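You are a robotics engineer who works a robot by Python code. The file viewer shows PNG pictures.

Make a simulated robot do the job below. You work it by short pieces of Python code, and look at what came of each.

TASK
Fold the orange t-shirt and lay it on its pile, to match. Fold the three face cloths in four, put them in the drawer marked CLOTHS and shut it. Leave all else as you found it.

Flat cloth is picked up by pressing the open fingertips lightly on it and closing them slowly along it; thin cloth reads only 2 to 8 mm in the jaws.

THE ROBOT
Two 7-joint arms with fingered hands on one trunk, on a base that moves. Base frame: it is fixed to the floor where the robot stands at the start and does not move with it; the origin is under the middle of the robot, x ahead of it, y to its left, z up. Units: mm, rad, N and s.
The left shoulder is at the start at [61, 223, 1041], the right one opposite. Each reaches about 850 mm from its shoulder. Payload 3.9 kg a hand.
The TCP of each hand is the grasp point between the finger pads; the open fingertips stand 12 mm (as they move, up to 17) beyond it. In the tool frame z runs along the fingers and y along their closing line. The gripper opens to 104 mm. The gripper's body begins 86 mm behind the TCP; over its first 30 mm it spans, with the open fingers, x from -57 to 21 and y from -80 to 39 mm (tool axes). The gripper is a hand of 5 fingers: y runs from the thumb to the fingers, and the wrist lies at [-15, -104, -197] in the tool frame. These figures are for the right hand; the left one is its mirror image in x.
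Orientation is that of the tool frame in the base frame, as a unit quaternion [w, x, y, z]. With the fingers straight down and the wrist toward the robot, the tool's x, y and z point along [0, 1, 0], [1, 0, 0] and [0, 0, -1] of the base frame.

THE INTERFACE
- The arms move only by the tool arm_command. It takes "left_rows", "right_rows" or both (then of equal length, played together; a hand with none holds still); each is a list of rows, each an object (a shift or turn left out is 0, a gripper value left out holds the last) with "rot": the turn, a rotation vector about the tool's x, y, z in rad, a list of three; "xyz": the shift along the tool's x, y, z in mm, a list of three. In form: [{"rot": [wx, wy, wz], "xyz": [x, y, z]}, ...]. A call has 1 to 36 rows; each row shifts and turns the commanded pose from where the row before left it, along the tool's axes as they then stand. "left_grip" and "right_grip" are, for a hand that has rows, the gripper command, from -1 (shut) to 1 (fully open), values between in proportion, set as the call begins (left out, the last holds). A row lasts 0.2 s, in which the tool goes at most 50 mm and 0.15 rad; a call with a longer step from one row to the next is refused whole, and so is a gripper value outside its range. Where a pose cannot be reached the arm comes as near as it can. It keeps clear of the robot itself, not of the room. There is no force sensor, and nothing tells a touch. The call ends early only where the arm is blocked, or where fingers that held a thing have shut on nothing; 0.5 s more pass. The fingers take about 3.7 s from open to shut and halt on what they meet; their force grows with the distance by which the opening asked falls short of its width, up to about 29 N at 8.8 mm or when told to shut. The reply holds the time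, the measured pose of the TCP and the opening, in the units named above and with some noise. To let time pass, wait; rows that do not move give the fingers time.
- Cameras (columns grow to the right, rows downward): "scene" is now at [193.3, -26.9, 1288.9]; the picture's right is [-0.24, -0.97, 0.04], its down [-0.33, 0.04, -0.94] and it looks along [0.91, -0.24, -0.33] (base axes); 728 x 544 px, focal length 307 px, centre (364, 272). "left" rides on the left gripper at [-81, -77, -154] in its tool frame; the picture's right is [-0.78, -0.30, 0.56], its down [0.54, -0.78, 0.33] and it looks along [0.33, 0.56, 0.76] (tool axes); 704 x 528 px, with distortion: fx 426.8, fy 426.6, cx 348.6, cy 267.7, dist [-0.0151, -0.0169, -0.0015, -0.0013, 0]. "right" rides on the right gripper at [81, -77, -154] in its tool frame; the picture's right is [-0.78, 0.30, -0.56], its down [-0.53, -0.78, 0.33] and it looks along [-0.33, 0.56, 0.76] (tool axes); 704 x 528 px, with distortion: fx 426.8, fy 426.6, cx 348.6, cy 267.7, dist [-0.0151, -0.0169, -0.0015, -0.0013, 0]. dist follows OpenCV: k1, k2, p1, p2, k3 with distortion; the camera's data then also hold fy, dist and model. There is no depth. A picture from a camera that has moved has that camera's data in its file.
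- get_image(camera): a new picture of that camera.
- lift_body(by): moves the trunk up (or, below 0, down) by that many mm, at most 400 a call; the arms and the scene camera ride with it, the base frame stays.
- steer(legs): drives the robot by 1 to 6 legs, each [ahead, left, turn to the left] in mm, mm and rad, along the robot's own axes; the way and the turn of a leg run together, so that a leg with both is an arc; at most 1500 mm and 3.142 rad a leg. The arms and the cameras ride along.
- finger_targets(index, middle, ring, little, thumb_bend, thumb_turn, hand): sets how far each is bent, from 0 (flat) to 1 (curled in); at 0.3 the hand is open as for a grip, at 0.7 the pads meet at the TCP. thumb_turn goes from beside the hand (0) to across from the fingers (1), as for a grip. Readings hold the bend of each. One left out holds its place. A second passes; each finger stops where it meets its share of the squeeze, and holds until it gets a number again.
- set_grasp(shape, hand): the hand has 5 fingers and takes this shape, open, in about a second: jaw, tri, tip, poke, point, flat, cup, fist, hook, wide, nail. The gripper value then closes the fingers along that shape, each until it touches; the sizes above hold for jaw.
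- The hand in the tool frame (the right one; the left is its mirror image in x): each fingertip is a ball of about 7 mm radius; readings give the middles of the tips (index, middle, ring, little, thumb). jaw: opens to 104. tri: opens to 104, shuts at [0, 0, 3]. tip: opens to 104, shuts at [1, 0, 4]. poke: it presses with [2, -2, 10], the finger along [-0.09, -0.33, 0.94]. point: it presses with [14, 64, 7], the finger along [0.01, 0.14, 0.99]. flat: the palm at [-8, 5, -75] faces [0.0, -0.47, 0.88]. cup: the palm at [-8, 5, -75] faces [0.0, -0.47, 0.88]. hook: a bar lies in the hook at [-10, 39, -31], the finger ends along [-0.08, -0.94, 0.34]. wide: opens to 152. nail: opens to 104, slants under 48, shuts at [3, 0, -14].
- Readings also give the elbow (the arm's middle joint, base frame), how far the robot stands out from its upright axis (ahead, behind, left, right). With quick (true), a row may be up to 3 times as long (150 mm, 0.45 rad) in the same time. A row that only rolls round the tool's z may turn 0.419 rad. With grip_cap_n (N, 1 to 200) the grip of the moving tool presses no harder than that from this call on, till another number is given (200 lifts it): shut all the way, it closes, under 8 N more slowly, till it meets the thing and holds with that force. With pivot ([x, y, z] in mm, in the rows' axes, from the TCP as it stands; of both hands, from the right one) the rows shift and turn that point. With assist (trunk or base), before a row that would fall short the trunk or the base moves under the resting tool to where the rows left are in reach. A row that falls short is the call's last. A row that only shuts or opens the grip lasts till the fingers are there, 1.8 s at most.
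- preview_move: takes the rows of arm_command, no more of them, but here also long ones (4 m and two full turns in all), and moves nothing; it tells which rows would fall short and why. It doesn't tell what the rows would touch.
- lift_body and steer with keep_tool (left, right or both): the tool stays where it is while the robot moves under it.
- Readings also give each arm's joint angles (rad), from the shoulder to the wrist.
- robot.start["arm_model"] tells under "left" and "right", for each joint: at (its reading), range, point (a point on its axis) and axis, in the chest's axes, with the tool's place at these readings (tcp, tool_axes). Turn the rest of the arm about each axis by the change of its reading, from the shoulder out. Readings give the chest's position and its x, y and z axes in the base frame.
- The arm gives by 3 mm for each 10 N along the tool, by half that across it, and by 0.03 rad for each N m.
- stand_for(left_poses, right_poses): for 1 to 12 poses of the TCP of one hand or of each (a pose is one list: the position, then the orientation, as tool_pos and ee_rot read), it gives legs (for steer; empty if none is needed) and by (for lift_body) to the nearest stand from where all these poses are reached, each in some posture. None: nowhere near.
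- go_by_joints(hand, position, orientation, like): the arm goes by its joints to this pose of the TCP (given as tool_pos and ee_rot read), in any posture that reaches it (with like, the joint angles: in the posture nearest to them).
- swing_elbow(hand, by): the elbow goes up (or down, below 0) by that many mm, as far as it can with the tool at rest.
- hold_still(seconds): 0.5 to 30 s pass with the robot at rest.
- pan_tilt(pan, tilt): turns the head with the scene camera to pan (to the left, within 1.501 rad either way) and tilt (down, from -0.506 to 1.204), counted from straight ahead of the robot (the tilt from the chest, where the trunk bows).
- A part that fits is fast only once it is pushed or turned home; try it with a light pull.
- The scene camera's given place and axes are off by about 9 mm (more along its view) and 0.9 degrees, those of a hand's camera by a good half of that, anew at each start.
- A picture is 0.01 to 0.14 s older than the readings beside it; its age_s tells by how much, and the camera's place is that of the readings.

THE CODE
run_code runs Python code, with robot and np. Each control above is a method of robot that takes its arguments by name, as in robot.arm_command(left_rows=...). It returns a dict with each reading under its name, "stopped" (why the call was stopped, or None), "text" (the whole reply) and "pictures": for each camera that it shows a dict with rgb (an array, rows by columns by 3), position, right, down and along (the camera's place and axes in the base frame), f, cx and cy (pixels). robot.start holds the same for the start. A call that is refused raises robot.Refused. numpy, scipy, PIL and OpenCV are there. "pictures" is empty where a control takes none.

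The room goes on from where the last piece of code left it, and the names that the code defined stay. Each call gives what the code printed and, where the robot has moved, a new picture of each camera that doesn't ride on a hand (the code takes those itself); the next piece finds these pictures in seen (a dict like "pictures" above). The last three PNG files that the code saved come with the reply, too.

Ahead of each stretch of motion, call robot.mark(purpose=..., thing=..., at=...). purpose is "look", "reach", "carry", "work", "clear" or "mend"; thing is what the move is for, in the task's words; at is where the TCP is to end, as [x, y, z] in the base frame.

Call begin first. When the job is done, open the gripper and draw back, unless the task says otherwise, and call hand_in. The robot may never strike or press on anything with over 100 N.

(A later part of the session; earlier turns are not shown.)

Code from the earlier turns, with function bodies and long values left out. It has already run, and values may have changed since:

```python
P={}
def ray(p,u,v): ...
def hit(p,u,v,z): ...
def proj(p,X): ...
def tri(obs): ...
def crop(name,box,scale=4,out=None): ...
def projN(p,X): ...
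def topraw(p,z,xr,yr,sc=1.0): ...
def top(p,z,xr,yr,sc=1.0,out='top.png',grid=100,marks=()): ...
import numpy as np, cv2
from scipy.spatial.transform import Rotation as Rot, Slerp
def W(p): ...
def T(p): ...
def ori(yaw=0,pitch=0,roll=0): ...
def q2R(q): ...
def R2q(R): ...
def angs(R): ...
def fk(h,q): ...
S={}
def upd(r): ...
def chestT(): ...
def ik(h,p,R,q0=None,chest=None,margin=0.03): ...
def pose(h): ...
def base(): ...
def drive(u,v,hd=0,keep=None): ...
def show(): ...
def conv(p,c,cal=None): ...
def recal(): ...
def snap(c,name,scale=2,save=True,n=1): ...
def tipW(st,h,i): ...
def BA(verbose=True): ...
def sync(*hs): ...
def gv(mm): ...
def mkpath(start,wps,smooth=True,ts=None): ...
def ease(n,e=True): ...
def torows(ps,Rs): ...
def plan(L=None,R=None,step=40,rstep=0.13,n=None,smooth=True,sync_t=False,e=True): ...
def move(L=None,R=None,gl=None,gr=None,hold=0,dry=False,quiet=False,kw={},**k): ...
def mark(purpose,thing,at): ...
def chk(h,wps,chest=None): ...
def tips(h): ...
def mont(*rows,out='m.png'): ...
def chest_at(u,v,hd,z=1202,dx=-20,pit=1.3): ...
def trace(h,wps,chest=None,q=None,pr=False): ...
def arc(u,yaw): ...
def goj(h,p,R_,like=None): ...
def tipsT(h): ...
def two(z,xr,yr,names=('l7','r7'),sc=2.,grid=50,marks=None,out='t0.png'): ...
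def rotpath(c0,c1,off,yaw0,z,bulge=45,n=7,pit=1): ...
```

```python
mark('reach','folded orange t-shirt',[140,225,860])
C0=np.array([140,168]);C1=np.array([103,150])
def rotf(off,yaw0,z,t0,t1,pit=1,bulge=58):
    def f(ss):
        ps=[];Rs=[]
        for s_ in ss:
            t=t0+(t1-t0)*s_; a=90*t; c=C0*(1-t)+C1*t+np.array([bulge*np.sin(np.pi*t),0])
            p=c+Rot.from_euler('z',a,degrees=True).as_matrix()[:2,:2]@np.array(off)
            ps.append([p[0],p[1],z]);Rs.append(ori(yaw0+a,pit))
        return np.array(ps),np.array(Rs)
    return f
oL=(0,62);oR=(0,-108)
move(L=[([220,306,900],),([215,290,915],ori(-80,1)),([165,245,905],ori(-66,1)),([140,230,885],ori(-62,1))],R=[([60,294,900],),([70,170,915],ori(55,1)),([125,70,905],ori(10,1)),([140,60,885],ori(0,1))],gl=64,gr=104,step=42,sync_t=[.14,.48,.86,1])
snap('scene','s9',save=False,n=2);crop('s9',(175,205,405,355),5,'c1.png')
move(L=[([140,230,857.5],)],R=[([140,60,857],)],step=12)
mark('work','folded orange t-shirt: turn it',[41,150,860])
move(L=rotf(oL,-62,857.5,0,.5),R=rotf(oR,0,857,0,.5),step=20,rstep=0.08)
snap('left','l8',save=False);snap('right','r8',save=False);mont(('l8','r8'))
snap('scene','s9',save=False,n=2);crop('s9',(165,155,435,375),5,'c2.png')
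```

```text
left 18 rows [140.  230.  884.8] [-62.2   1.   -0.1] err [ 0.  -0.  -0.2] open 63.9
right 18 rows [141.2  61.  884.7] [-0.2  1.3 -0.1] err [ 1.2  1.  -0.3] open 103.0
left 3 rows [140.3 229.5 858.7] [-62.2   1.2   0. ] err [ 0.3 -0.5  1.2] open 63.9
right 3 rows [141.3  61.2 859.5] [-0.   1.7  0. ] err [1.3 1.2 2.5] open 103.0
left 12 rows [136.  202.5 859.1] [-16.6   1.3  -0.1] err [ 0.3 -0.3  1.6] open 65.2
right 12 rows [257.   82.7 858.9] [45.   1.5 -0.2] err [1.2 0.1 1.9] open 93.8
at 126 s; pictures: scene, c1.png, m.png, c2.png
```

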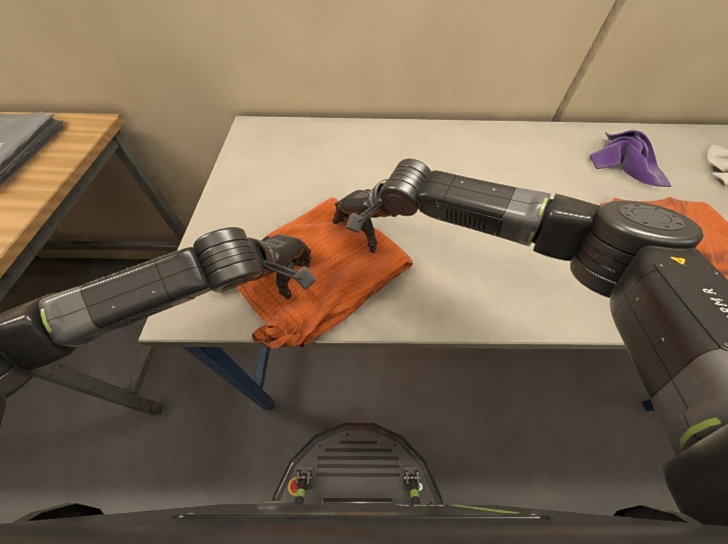

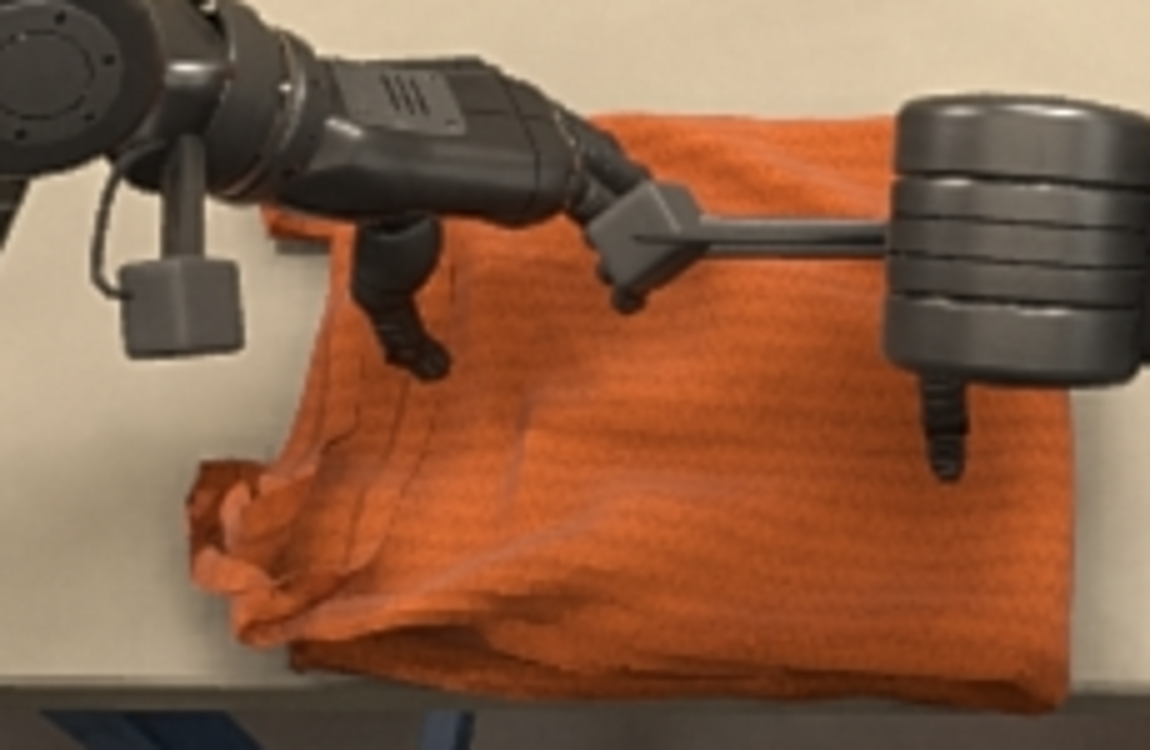

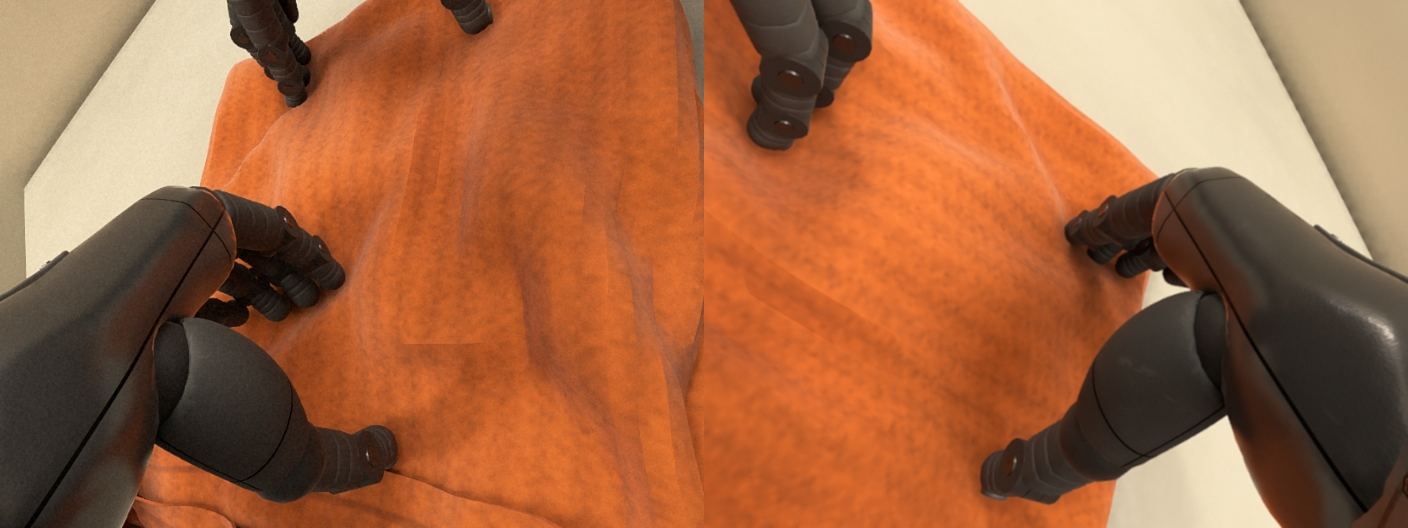

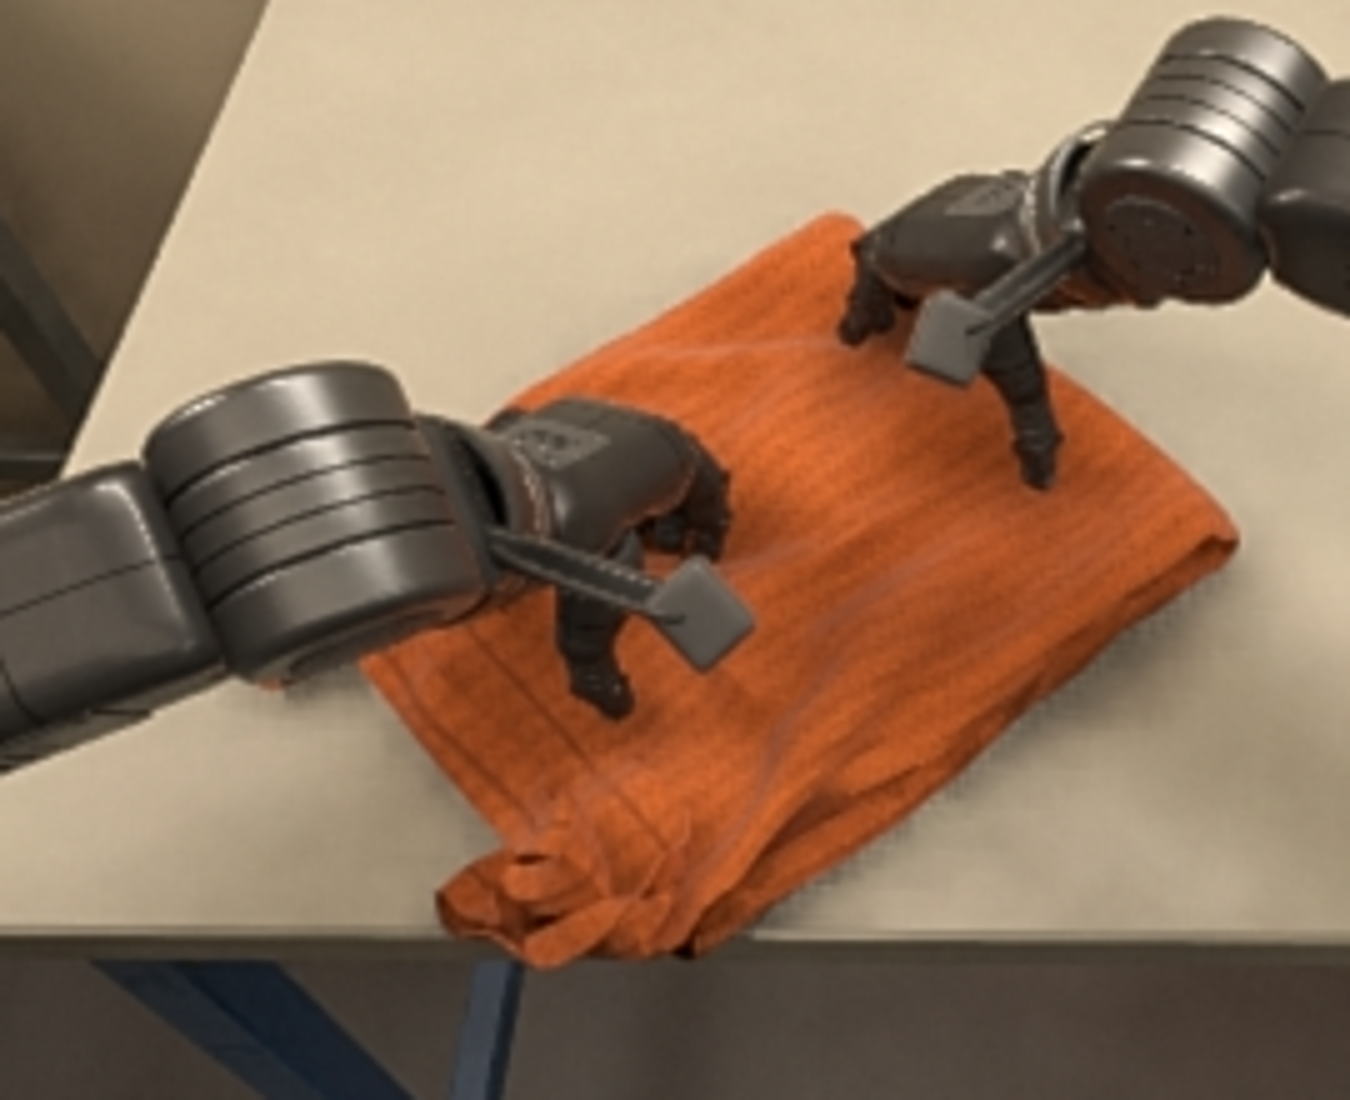

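```python
move(L=rotf(oL,-62,857.5,.5,1),R=rotf(oR,0,857,.5,1),step=20,rstep=0.08)
snap('left','l8',save=False);snap('right','r8',save=False);mont(('l8','r8'))
snap('scene','s9',save=False,n=2);crop('s9',(165,185,435,405),5,'c2.png')
show()
```

```text
left 12 rows [ 41.1 150.5 858.2] [28.1  1.6 -0.1] err [0.1 0.5 0.7] open 62.8
right 12 rows [212.2 150.8 858.9] [89.6  1.3 -0.1] err [1.2 0.8 1.9] open 90.9
left [ 41.1 150.5 858.2] [28.1  1.6 -0.1] open 62.8 q [1.08, 0.44, -1.65, 2.21, 0.45, -2.01, 2.12] elb [ -22.3  411.9 1050. ]
right [212.2 150.8 858.9] [89.6  1.3 -0.1] open 90.9 q [1.25, 0.14, -1.45, 1.05, 1.72, -0.96, -0.83] elb [  25.9 -183.6 1094. ]
base [-299.5   65.3    0.3] chest [-323.1   65.6 1202.5] pitch 1.3 trunk [-317.0, 74.0] t 131.1 None
at 133 s; pictures: scene, m.png, c2.png
```

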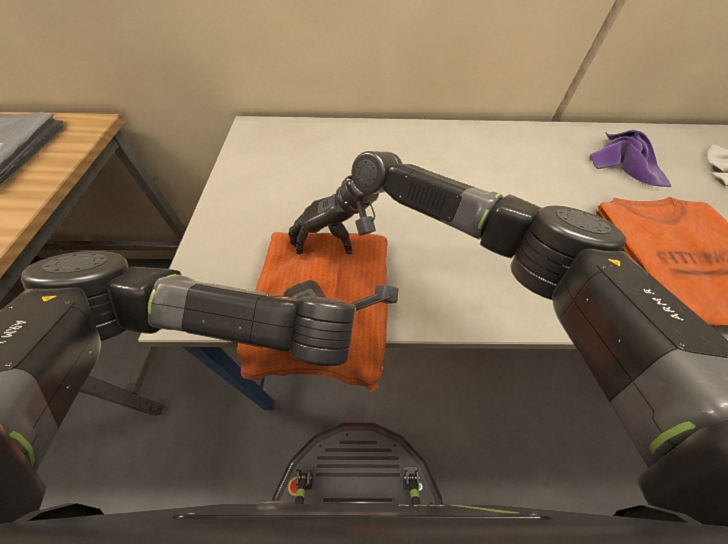

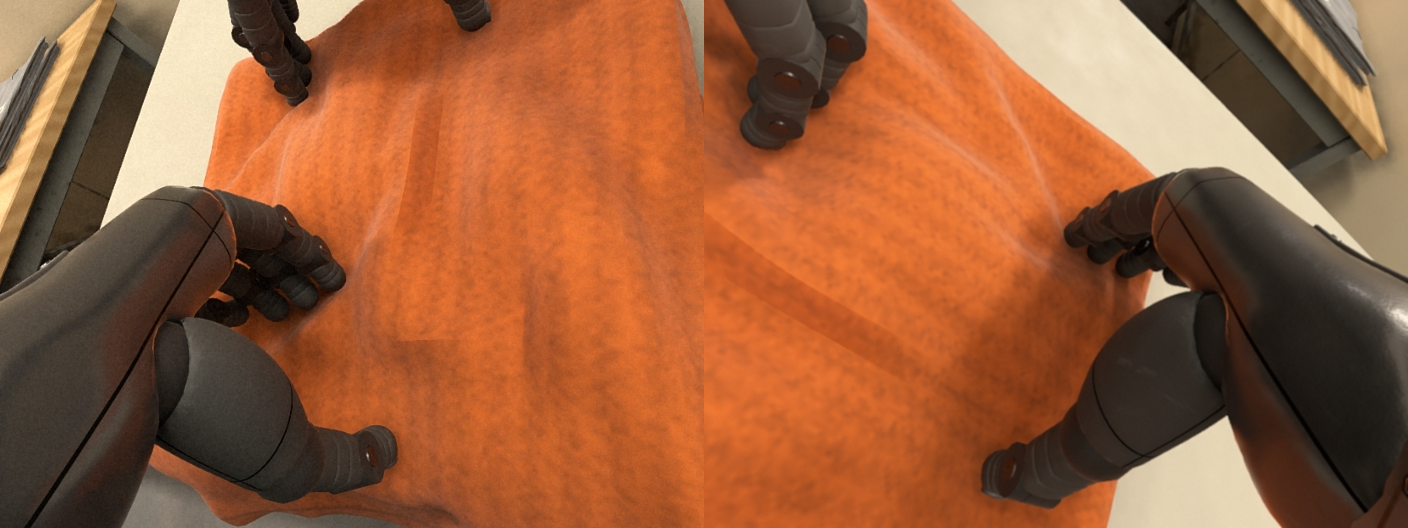

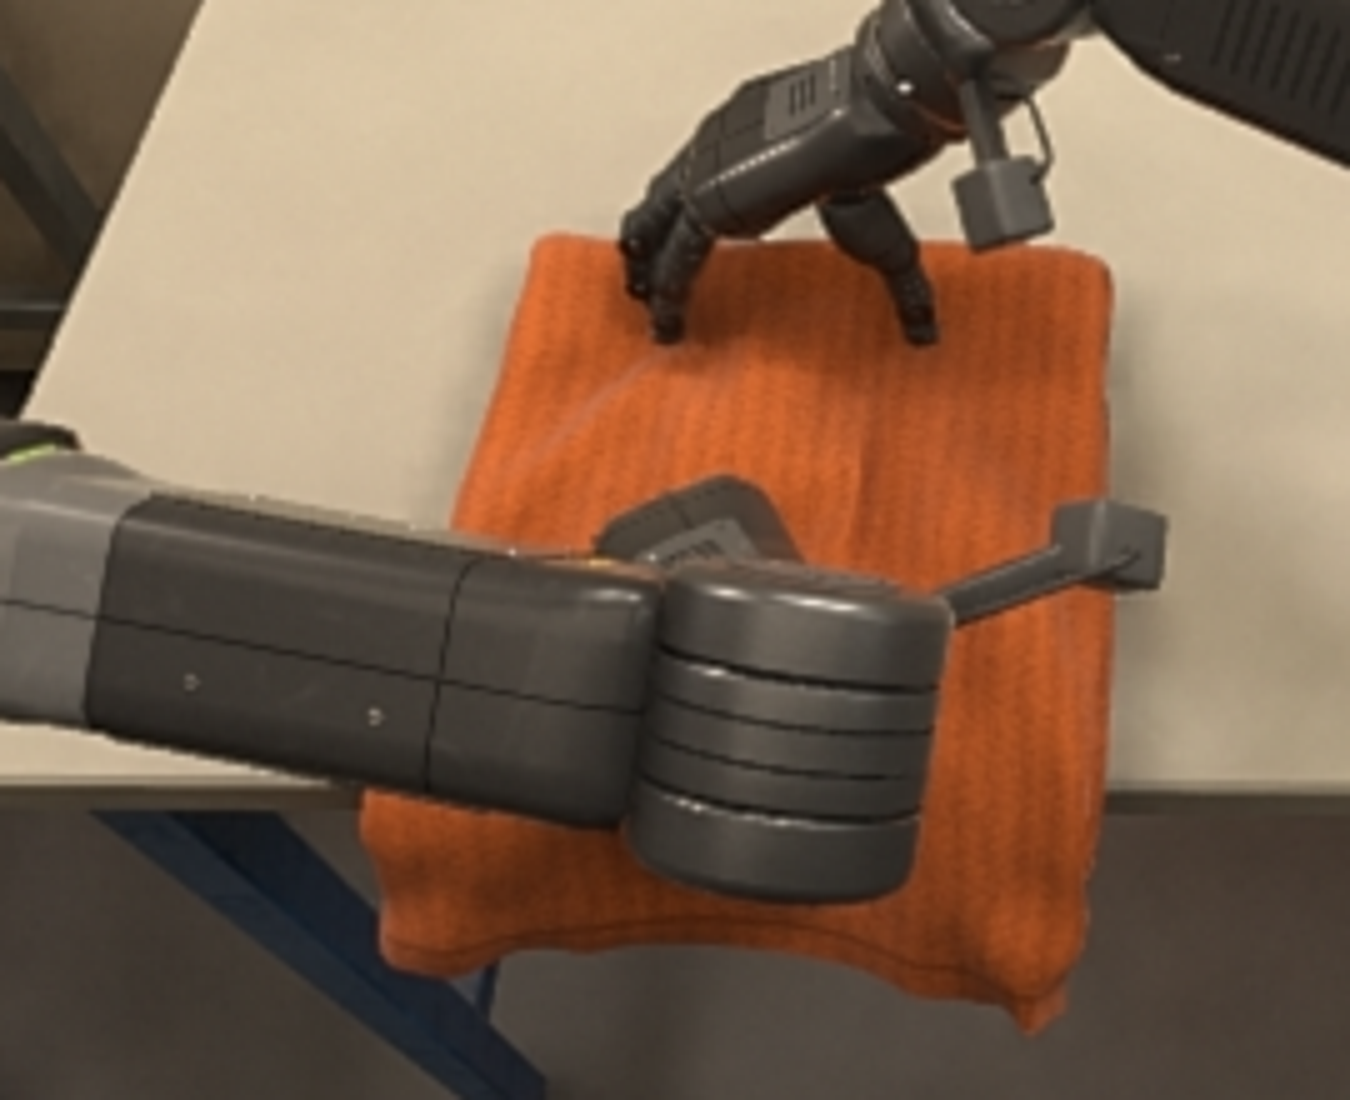

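```python
move(L=[([88,150,857.5],ori(24,1))],R=[([258,150,857],ori(86,1))],step=16)
mark('reach','folded orange t-shirt, hem corners',[-25,255,842])
move(L=[([88,152,905],ori(20,1)),([130,240,940],ori(0,15))],R=[([256,148,905],ori(84,1)),([190,30,945],ori(25,10))],gl=70,gr=70,step=40,sync_t=[.25,1])
r=drive(-500,140); sync()
snap('scene','s9',n=2)
top('s9',848,(-150,400),(-100,450),2,'t0.png',50);show()
```

```text
left 3 rows [ 87.3 150.4 858.4] [24.4  1.5  0.3] err [-0.7  0.4  0.9] open 63.4
right 3 rows [258.  151.6 859.6] [86.1  1.4  0.2] err [0.  1.6 2.6] open 91.3
left 13 rows [130.2 239.7 939.9] [ 0.1 15.1  0.4] err [ 0.2 -0.3 -0.1] open 69.1
right 13 rows [190.8  30.8 944.4] [25.  10.2  0. ] err [ 0.8  0.8 -0.6] open 71.8
base [-498.7  141.5    0.1] None
left [-69.8 312.5 939.9] [-0.1 15.1  0.3] open 69.1 q [1.31, 0.96, -1.66, 2.35, 0.32, -1.39, 1.56] elb [-288.3  619.3 1143. ]
right [-10.5 103.7 945. ] [24.6 10.2  0.1] open 71.8 q [1.36, 0.63, -1.55, 1.98, 0.62, -1.08, 1.12] elb [-214.9 -258.2 1137. ]
base [-498.7  141.5    0.1] chest [-523.8  140.6 1201.7] pitch 1.3 trunk [-316.0, 75.0] t 142.1 None
at 142 s; pictures: scene, s9.png, t0.png
```

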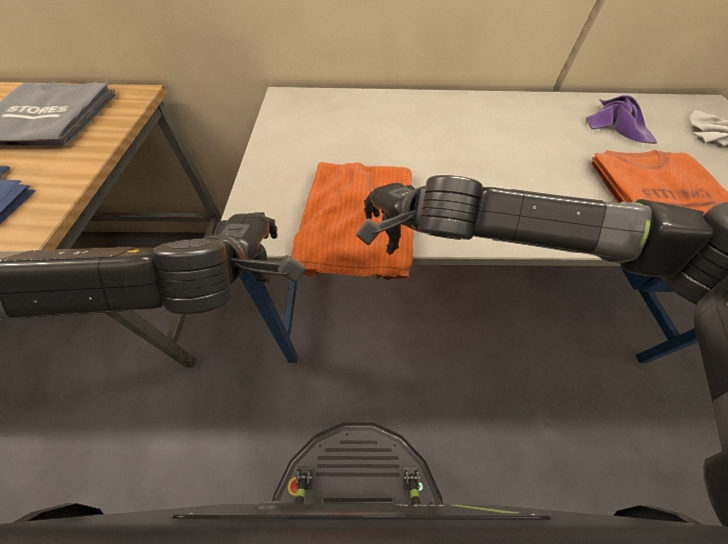

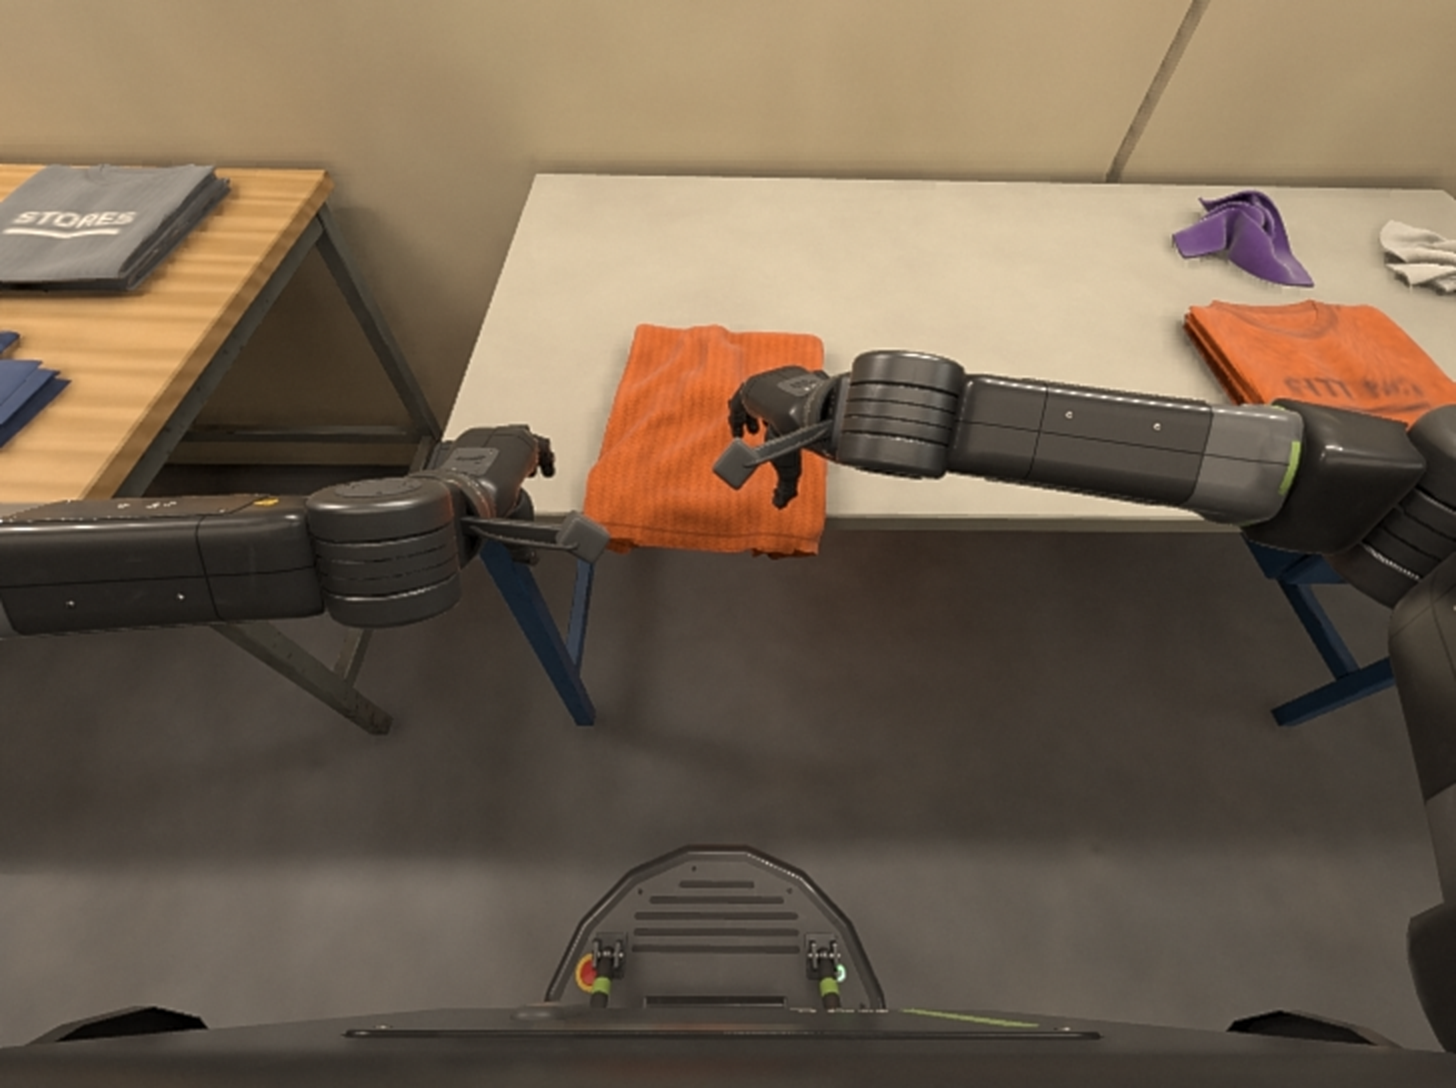

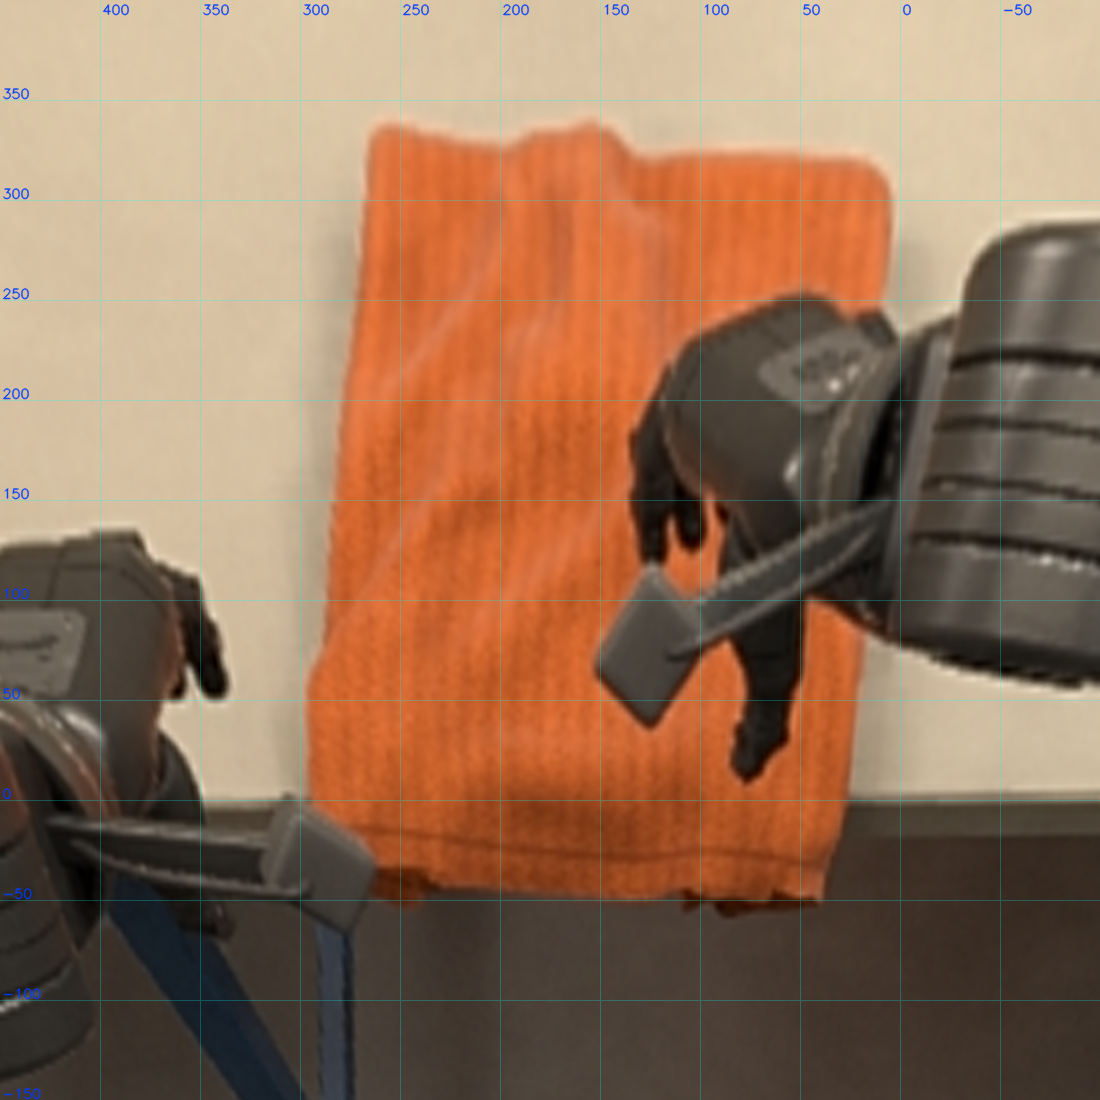

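```python
move(L=[([-120,305,900],ori(-15,45)),([-100,285,840],ori(-22,70))],R=[([-105,60,915],ori(20,42)),([-105,52,840],ori(14,70))],step=35,sync_t=[.55,1])
snap('left','l8',save=False);snap('right','r8',save=False);mont(('l8','r8'))
snap('scene','s9',save=False,n=2);crop('s9',(235,145,475,345),5,'c2.png');show()
```

```text
left 11 rows [-99.6 285.6 839.4] [-23.1  70.    1. ] err [ 0.4  0.6 -0.6] open 69.1
right 11 rows [-104.2   51.5  839.9] [14.  69.9  0.2] err [ 0.8 -0.5 -0.1] open 71.8
left [-99.6 285.6 839.4] [-23.1  70.    1. ] open 69.1 q [0.73, 0.85, -1.93, 1.75, -1.58, -1.4, 2.42] elb [-340.9  595.8 1021. ]
right [-104.2   51.5  839.9] [14.  69.9  0.2] open 71.8 q [0.55, 0.68, -1.73, 1.77, -1.52, -1.41, 2.15] elb [-353.1 -273.   969. ]
base [-498.7  141.4    0.1] chest [-524.8  140.3 1201.7] pitch 1.3 trunk [-316.0, 75.0] t 145.5 None
at 146 s; pictures: scene, m.png, c2.png
```

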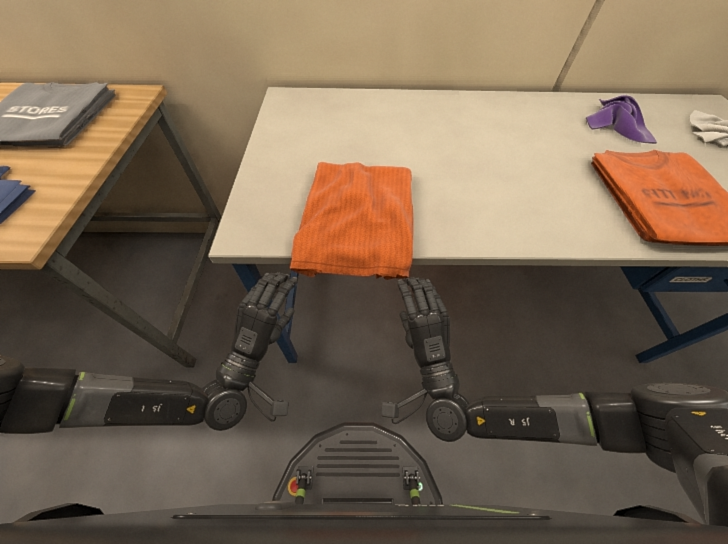

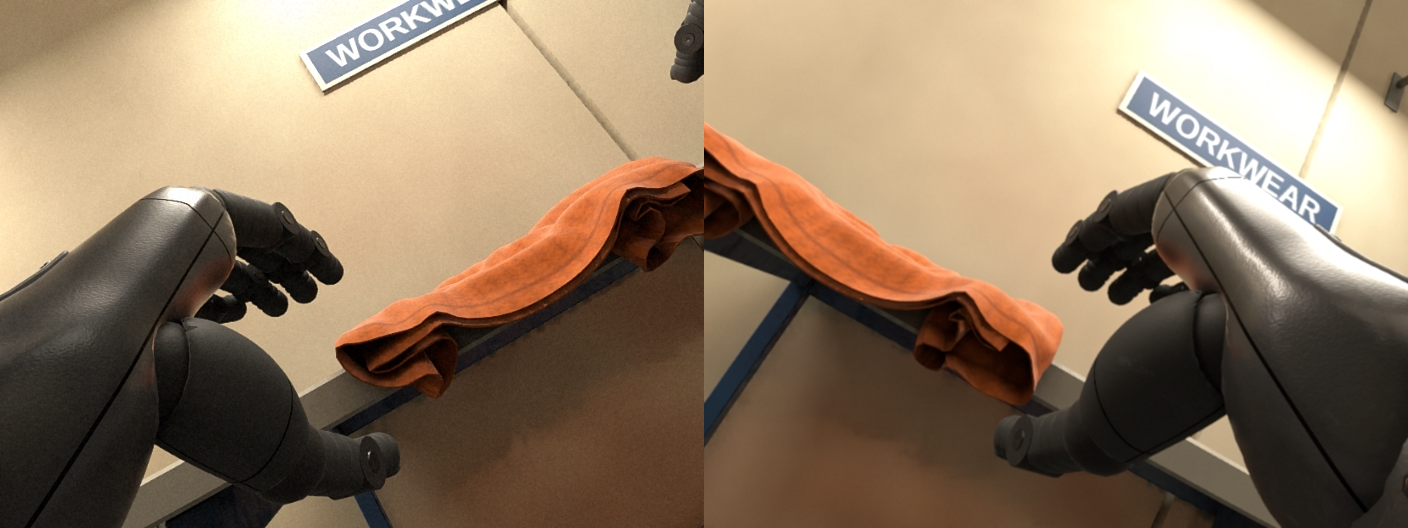

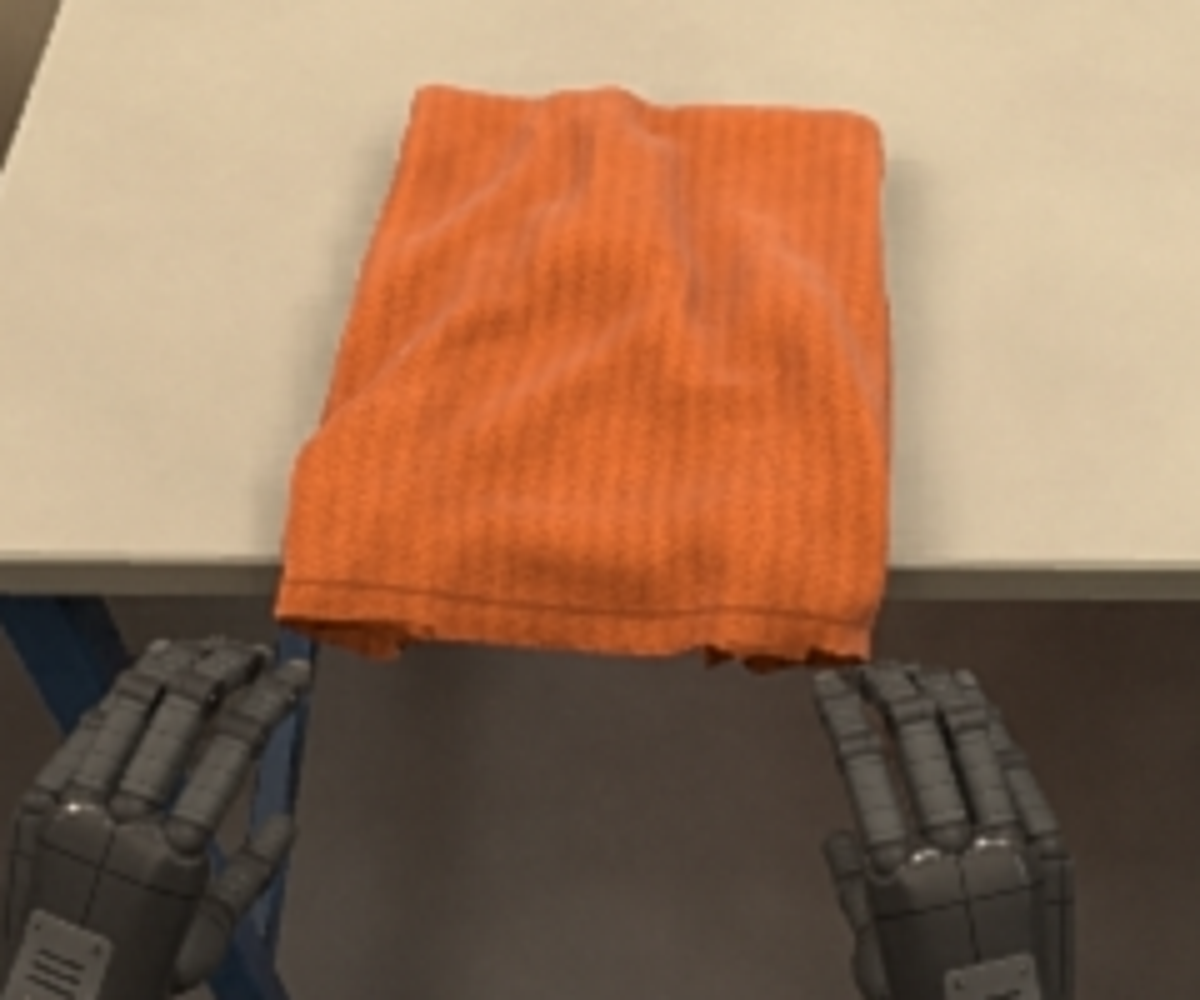

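```python
print(tri([(P['l8'],337,347),(P['s9'],290,267.6)]))
print(tri([(P['l8'],438,397),(P['s9'],313,277)]))
print(tri([(P['r8'],327,403),(P['s9'],408.6,277.5)]))
print(tri([(P['r8'],222,370),(P['l8'],648,272)]))
print(tri([(P['r8'],258,292),(P['l8'],690,178)]))
for h in('left','right'): print(tipsT(h)[[0,1,4]], P[h[0]+'8']['position'])
def hitu(p,u,v,uu):
    o,d=ray(p,u,v); return o+d*(uu-o[0])/d[0]
print(hitu(P['l8'],300,398,0),hitu(P['l8'],320,418,0),hitu(P['r8'],370,378,0),hitu(P['r8'],355,402,0))
```

```text
(array([-33.2, 292.2, 850. ]), [0.35354911720336185, 0.353549117203289])
(array([-20.7, 252.5, 796.1]), [1.688858333688573, 1.6888583336886427])
(array([-26.8,  31. , 807.6]), [0.12435267611120544, 0.12435267611121834])
(array([ -5.5,  95.2, 795. ]), [1.4177891404350356, 1.417789140435177])
(array([-84. ,  97.2, 834.6]), [3.982079374325044, 3.982079374325102])
[[ -85.1  272.9  877.4]
 [ -78.2  288.6  877.1]
 [-109.6  290.   797.2]] [-286.5  272.1  820.9]
[[ -88.1   61.6  877.6]
 [ -83.6   45.6  878.7]
 [-116.1   48.4  798. ]] [-288.1   85.4  817.9]
[  0.  331.3 836.5] [  0.  325.5 819.3] [  0.    7.4 834.4] [  0.    9.1 815.9]
at 146 s; pictures: none, as the robot has not moved
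```

```python
move(L=[([-55,275,828],ori(-20,80)),([-17,263,826],ori(-20,82))],R=[([-60,56,828],ori(12,80)),([-19,62,826],ori(12,82))],gl=90,gr=90,step=20)
snap('left','l7',save=False);snap('right','r7',save=False)
mark('work','folded orange t-shirt: lay the hem flush with the collar',[33,258,870])
move(L=[([-17,263,850],)],R=[([-19,62,850],)],gl=0,gr=0,n=14,e=False,hold=4)
snap('left','l8',save=False);snap('right','r8',save=False);mont(('l7','r7'),('l8','r8'))
snap('scene','s9',save=False,n=2);crop('s9',(235,145,475,345),5,'c2.png');show()
```

```text
left 7 rows [-16.9 263.5 825.4] [-19.9  82.   -0.3] err [ 0.1  0.5 -0.6] open 89.0
right 7 rows [-18.7  61.5 825.8] [12.7 81.8 -0.6] err [ 0.3 -0.5 -0.2] open 91.3
left 18 rows [-17.2 263.5 849.2] [-20.9  82.1   0.7] err [-0.2  0.5 -0.8] open 0.0
right 18 rows [-18.4  61.  850.2] [12.7 81.8 -0.6] err [ 0.6 -1.   0.2] open 0.0
left [-17.2 263.5 849.2] [-20.9  82.1   0.7] open 0.0 q [0.76, 0.62, -1.84, 1.39, -1.61, -1.48, 2.58] elb [-301.5  537.2  993. ]
right [-18.4  61.  850.2] [12.7 81.8 -0.6] open 0.0 q [0.63, 0.5, -1.66, 1.4, -1.59, -1.46, 2.35] elb [-315.1 -221.   957. ]
base [-498.7  141.4    0.1] chest [-524.5  140.2 1202.4] pitch 1.2 trunk [-316.0, 75.0] t 152.1 None
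at 152 s; pictures: scene, m.png, c2.png
```

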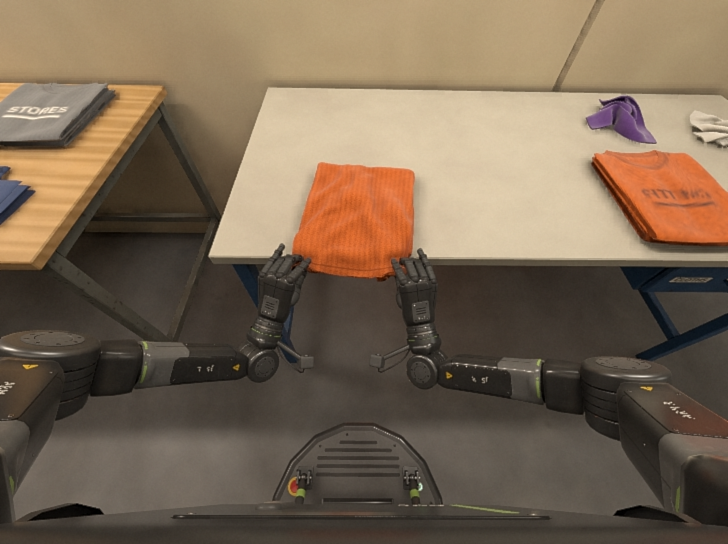

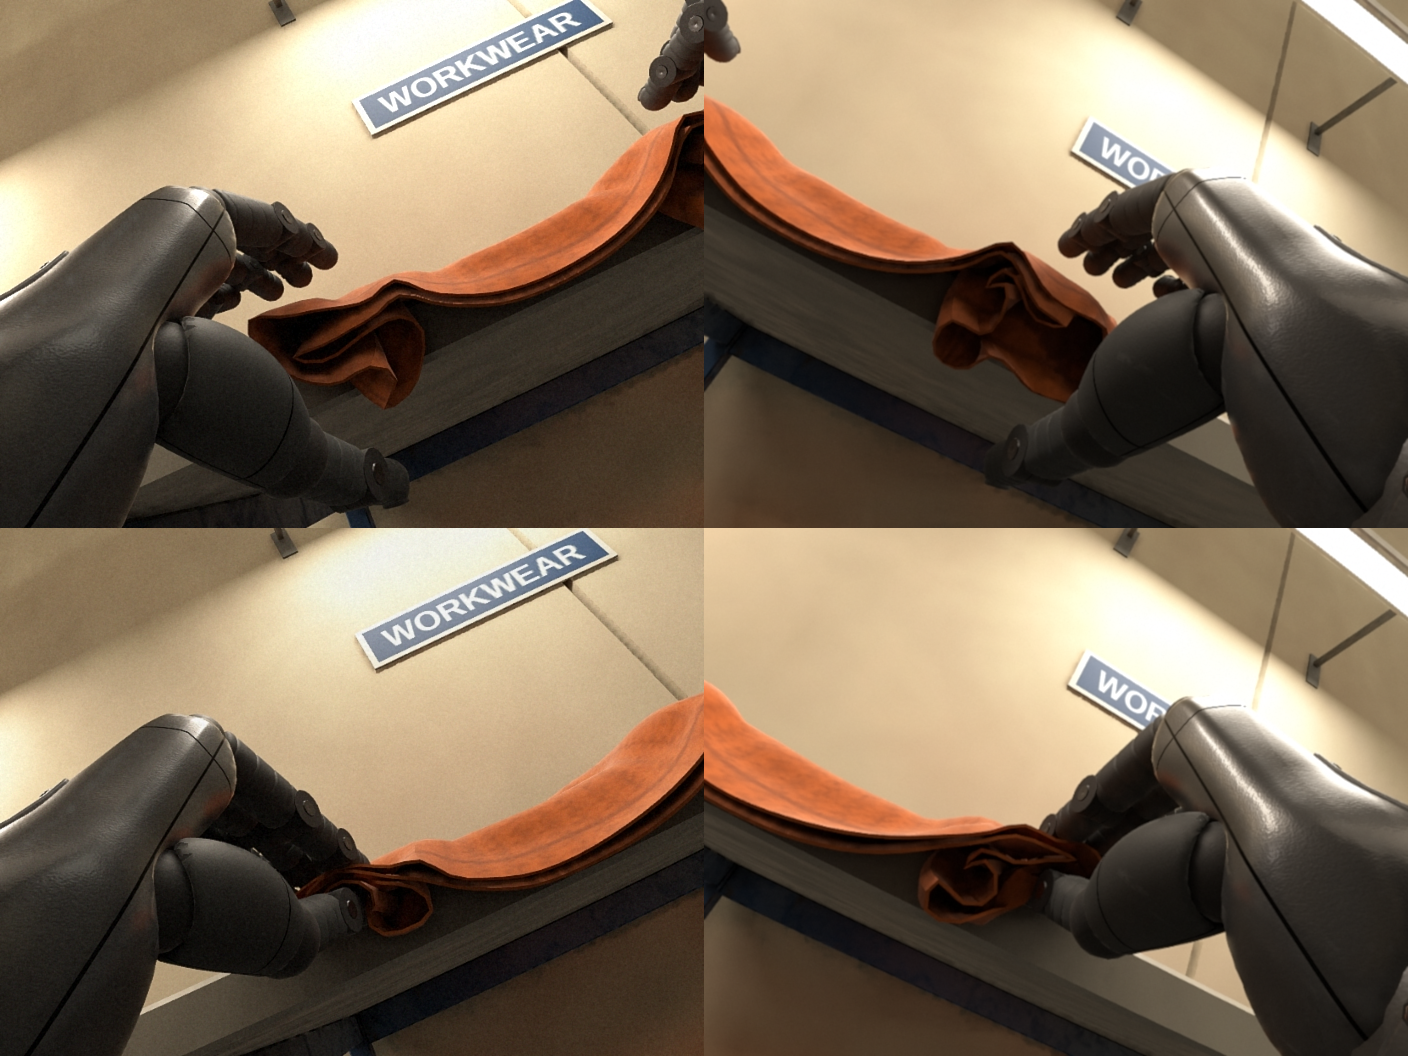

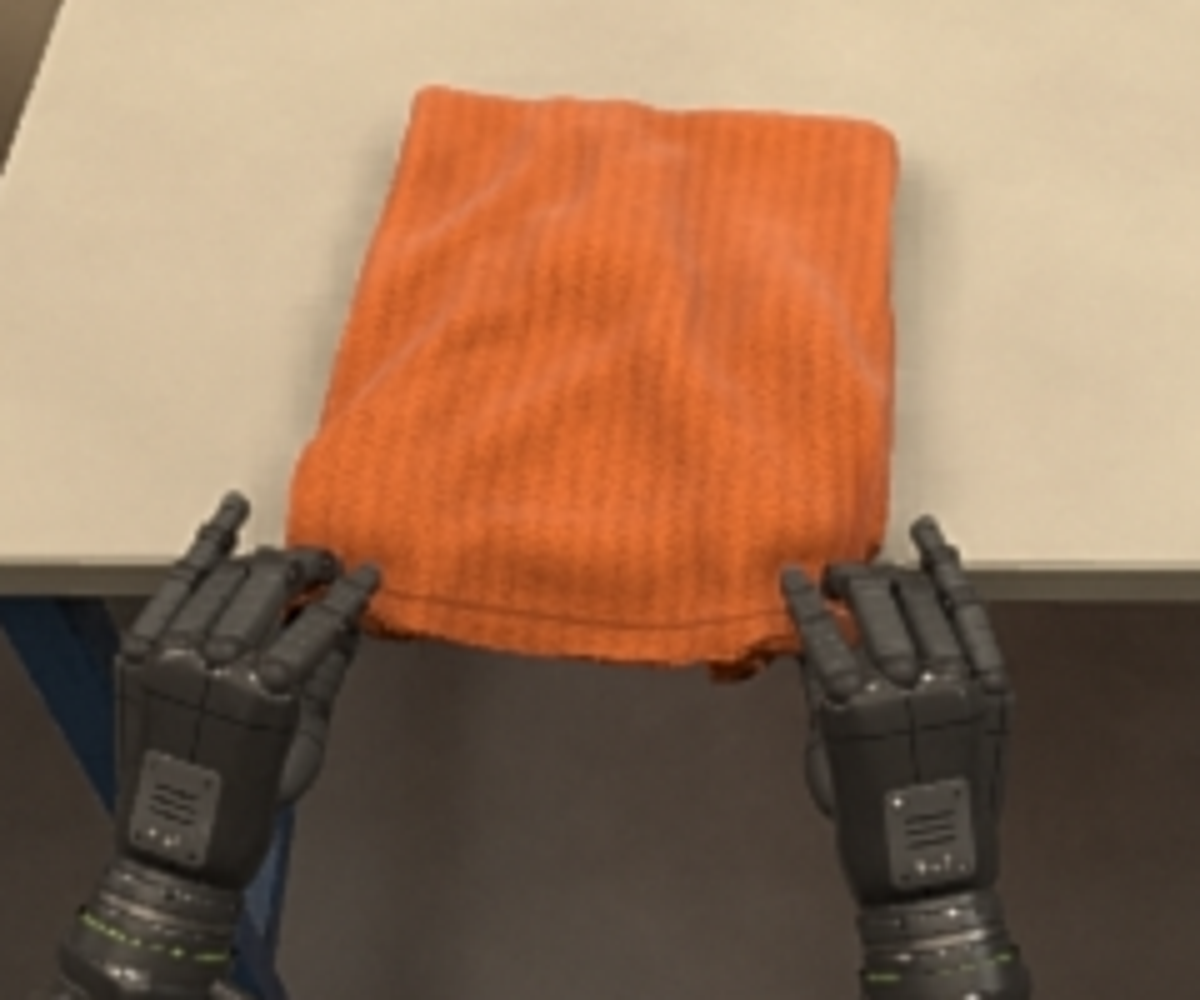

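```python
print(tips('left').tolist(),tips('right').tolist(),S['left_bend'],S['right_bend'])
move(L=[([-12,263,900],ori(-20,78)),([65,258,1030],ori(-20,66)),([200,249,1115],ori(-20,58)),([290,243,1130],ori(-20,56))],R=[([-16,61,900],ori(12,78)),([55,55,1030],ori(12,66)),([188,46,1115],ori(12,58)),([277,40,1130],ori(12,56))],step=32)
snap('scene','s9',n=2)
top('s9',848,(-150,400),(-100,450),2,'t0.png',50);show()
```

```text
[[-5.7, 3.1, 3.5], [12.0, 1.2, 4.6], [27.4, -0.5, 0.8], [42.8, 39.4, -12.6], [-1.4, -11.3, 4.6]] [[7.6, 3.5, 4.0], [-10.9, -1.0, 2.9], [-27.3, -1.2, -0.9], [-42.5, 39.1, -10.7], [1.2, -10.8, 3.1]] [0.7, 0.71, 0.72, 0.46, 0.68, 1.0] [0.69, 0.72, 0.72, 0.47, 0.68, 1.0]
left 17 rows [ 289.9  242.8 1129.5] [-20.   56.2   0.1] err [-0.1 -0.2 -0.5] open 0.0
right 17 rows [ 277.9   40.1 1130.2] [11.9 56.2  0.1] err [0.9 0.1 0.2] open 0.0
left [ 289.9  242.8 1129.5] [-20.   56.2   0.1] open 0.0 q [1.53, 0.43, -1.61, 1.01, -0.56, -0.28, 2.12] elb [-179.9  481.4 1181. ]
right [ 277.9   40.1 1130.2] [11.9 56.2  0.1] open 0.0 q [1.41, 0.43, -1.38, 1.15, -0.26, -0.49, 1.61] elb [-182.5 -200.9 1150. ]
base [-498.6  141.4    0.1] chest [-521.4  140.  1202.3] pitch 1.4 trunk [-316.0, 75.0] t 157.2 None
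at 158 s; pictures: scene, s9.png, t0.png
```

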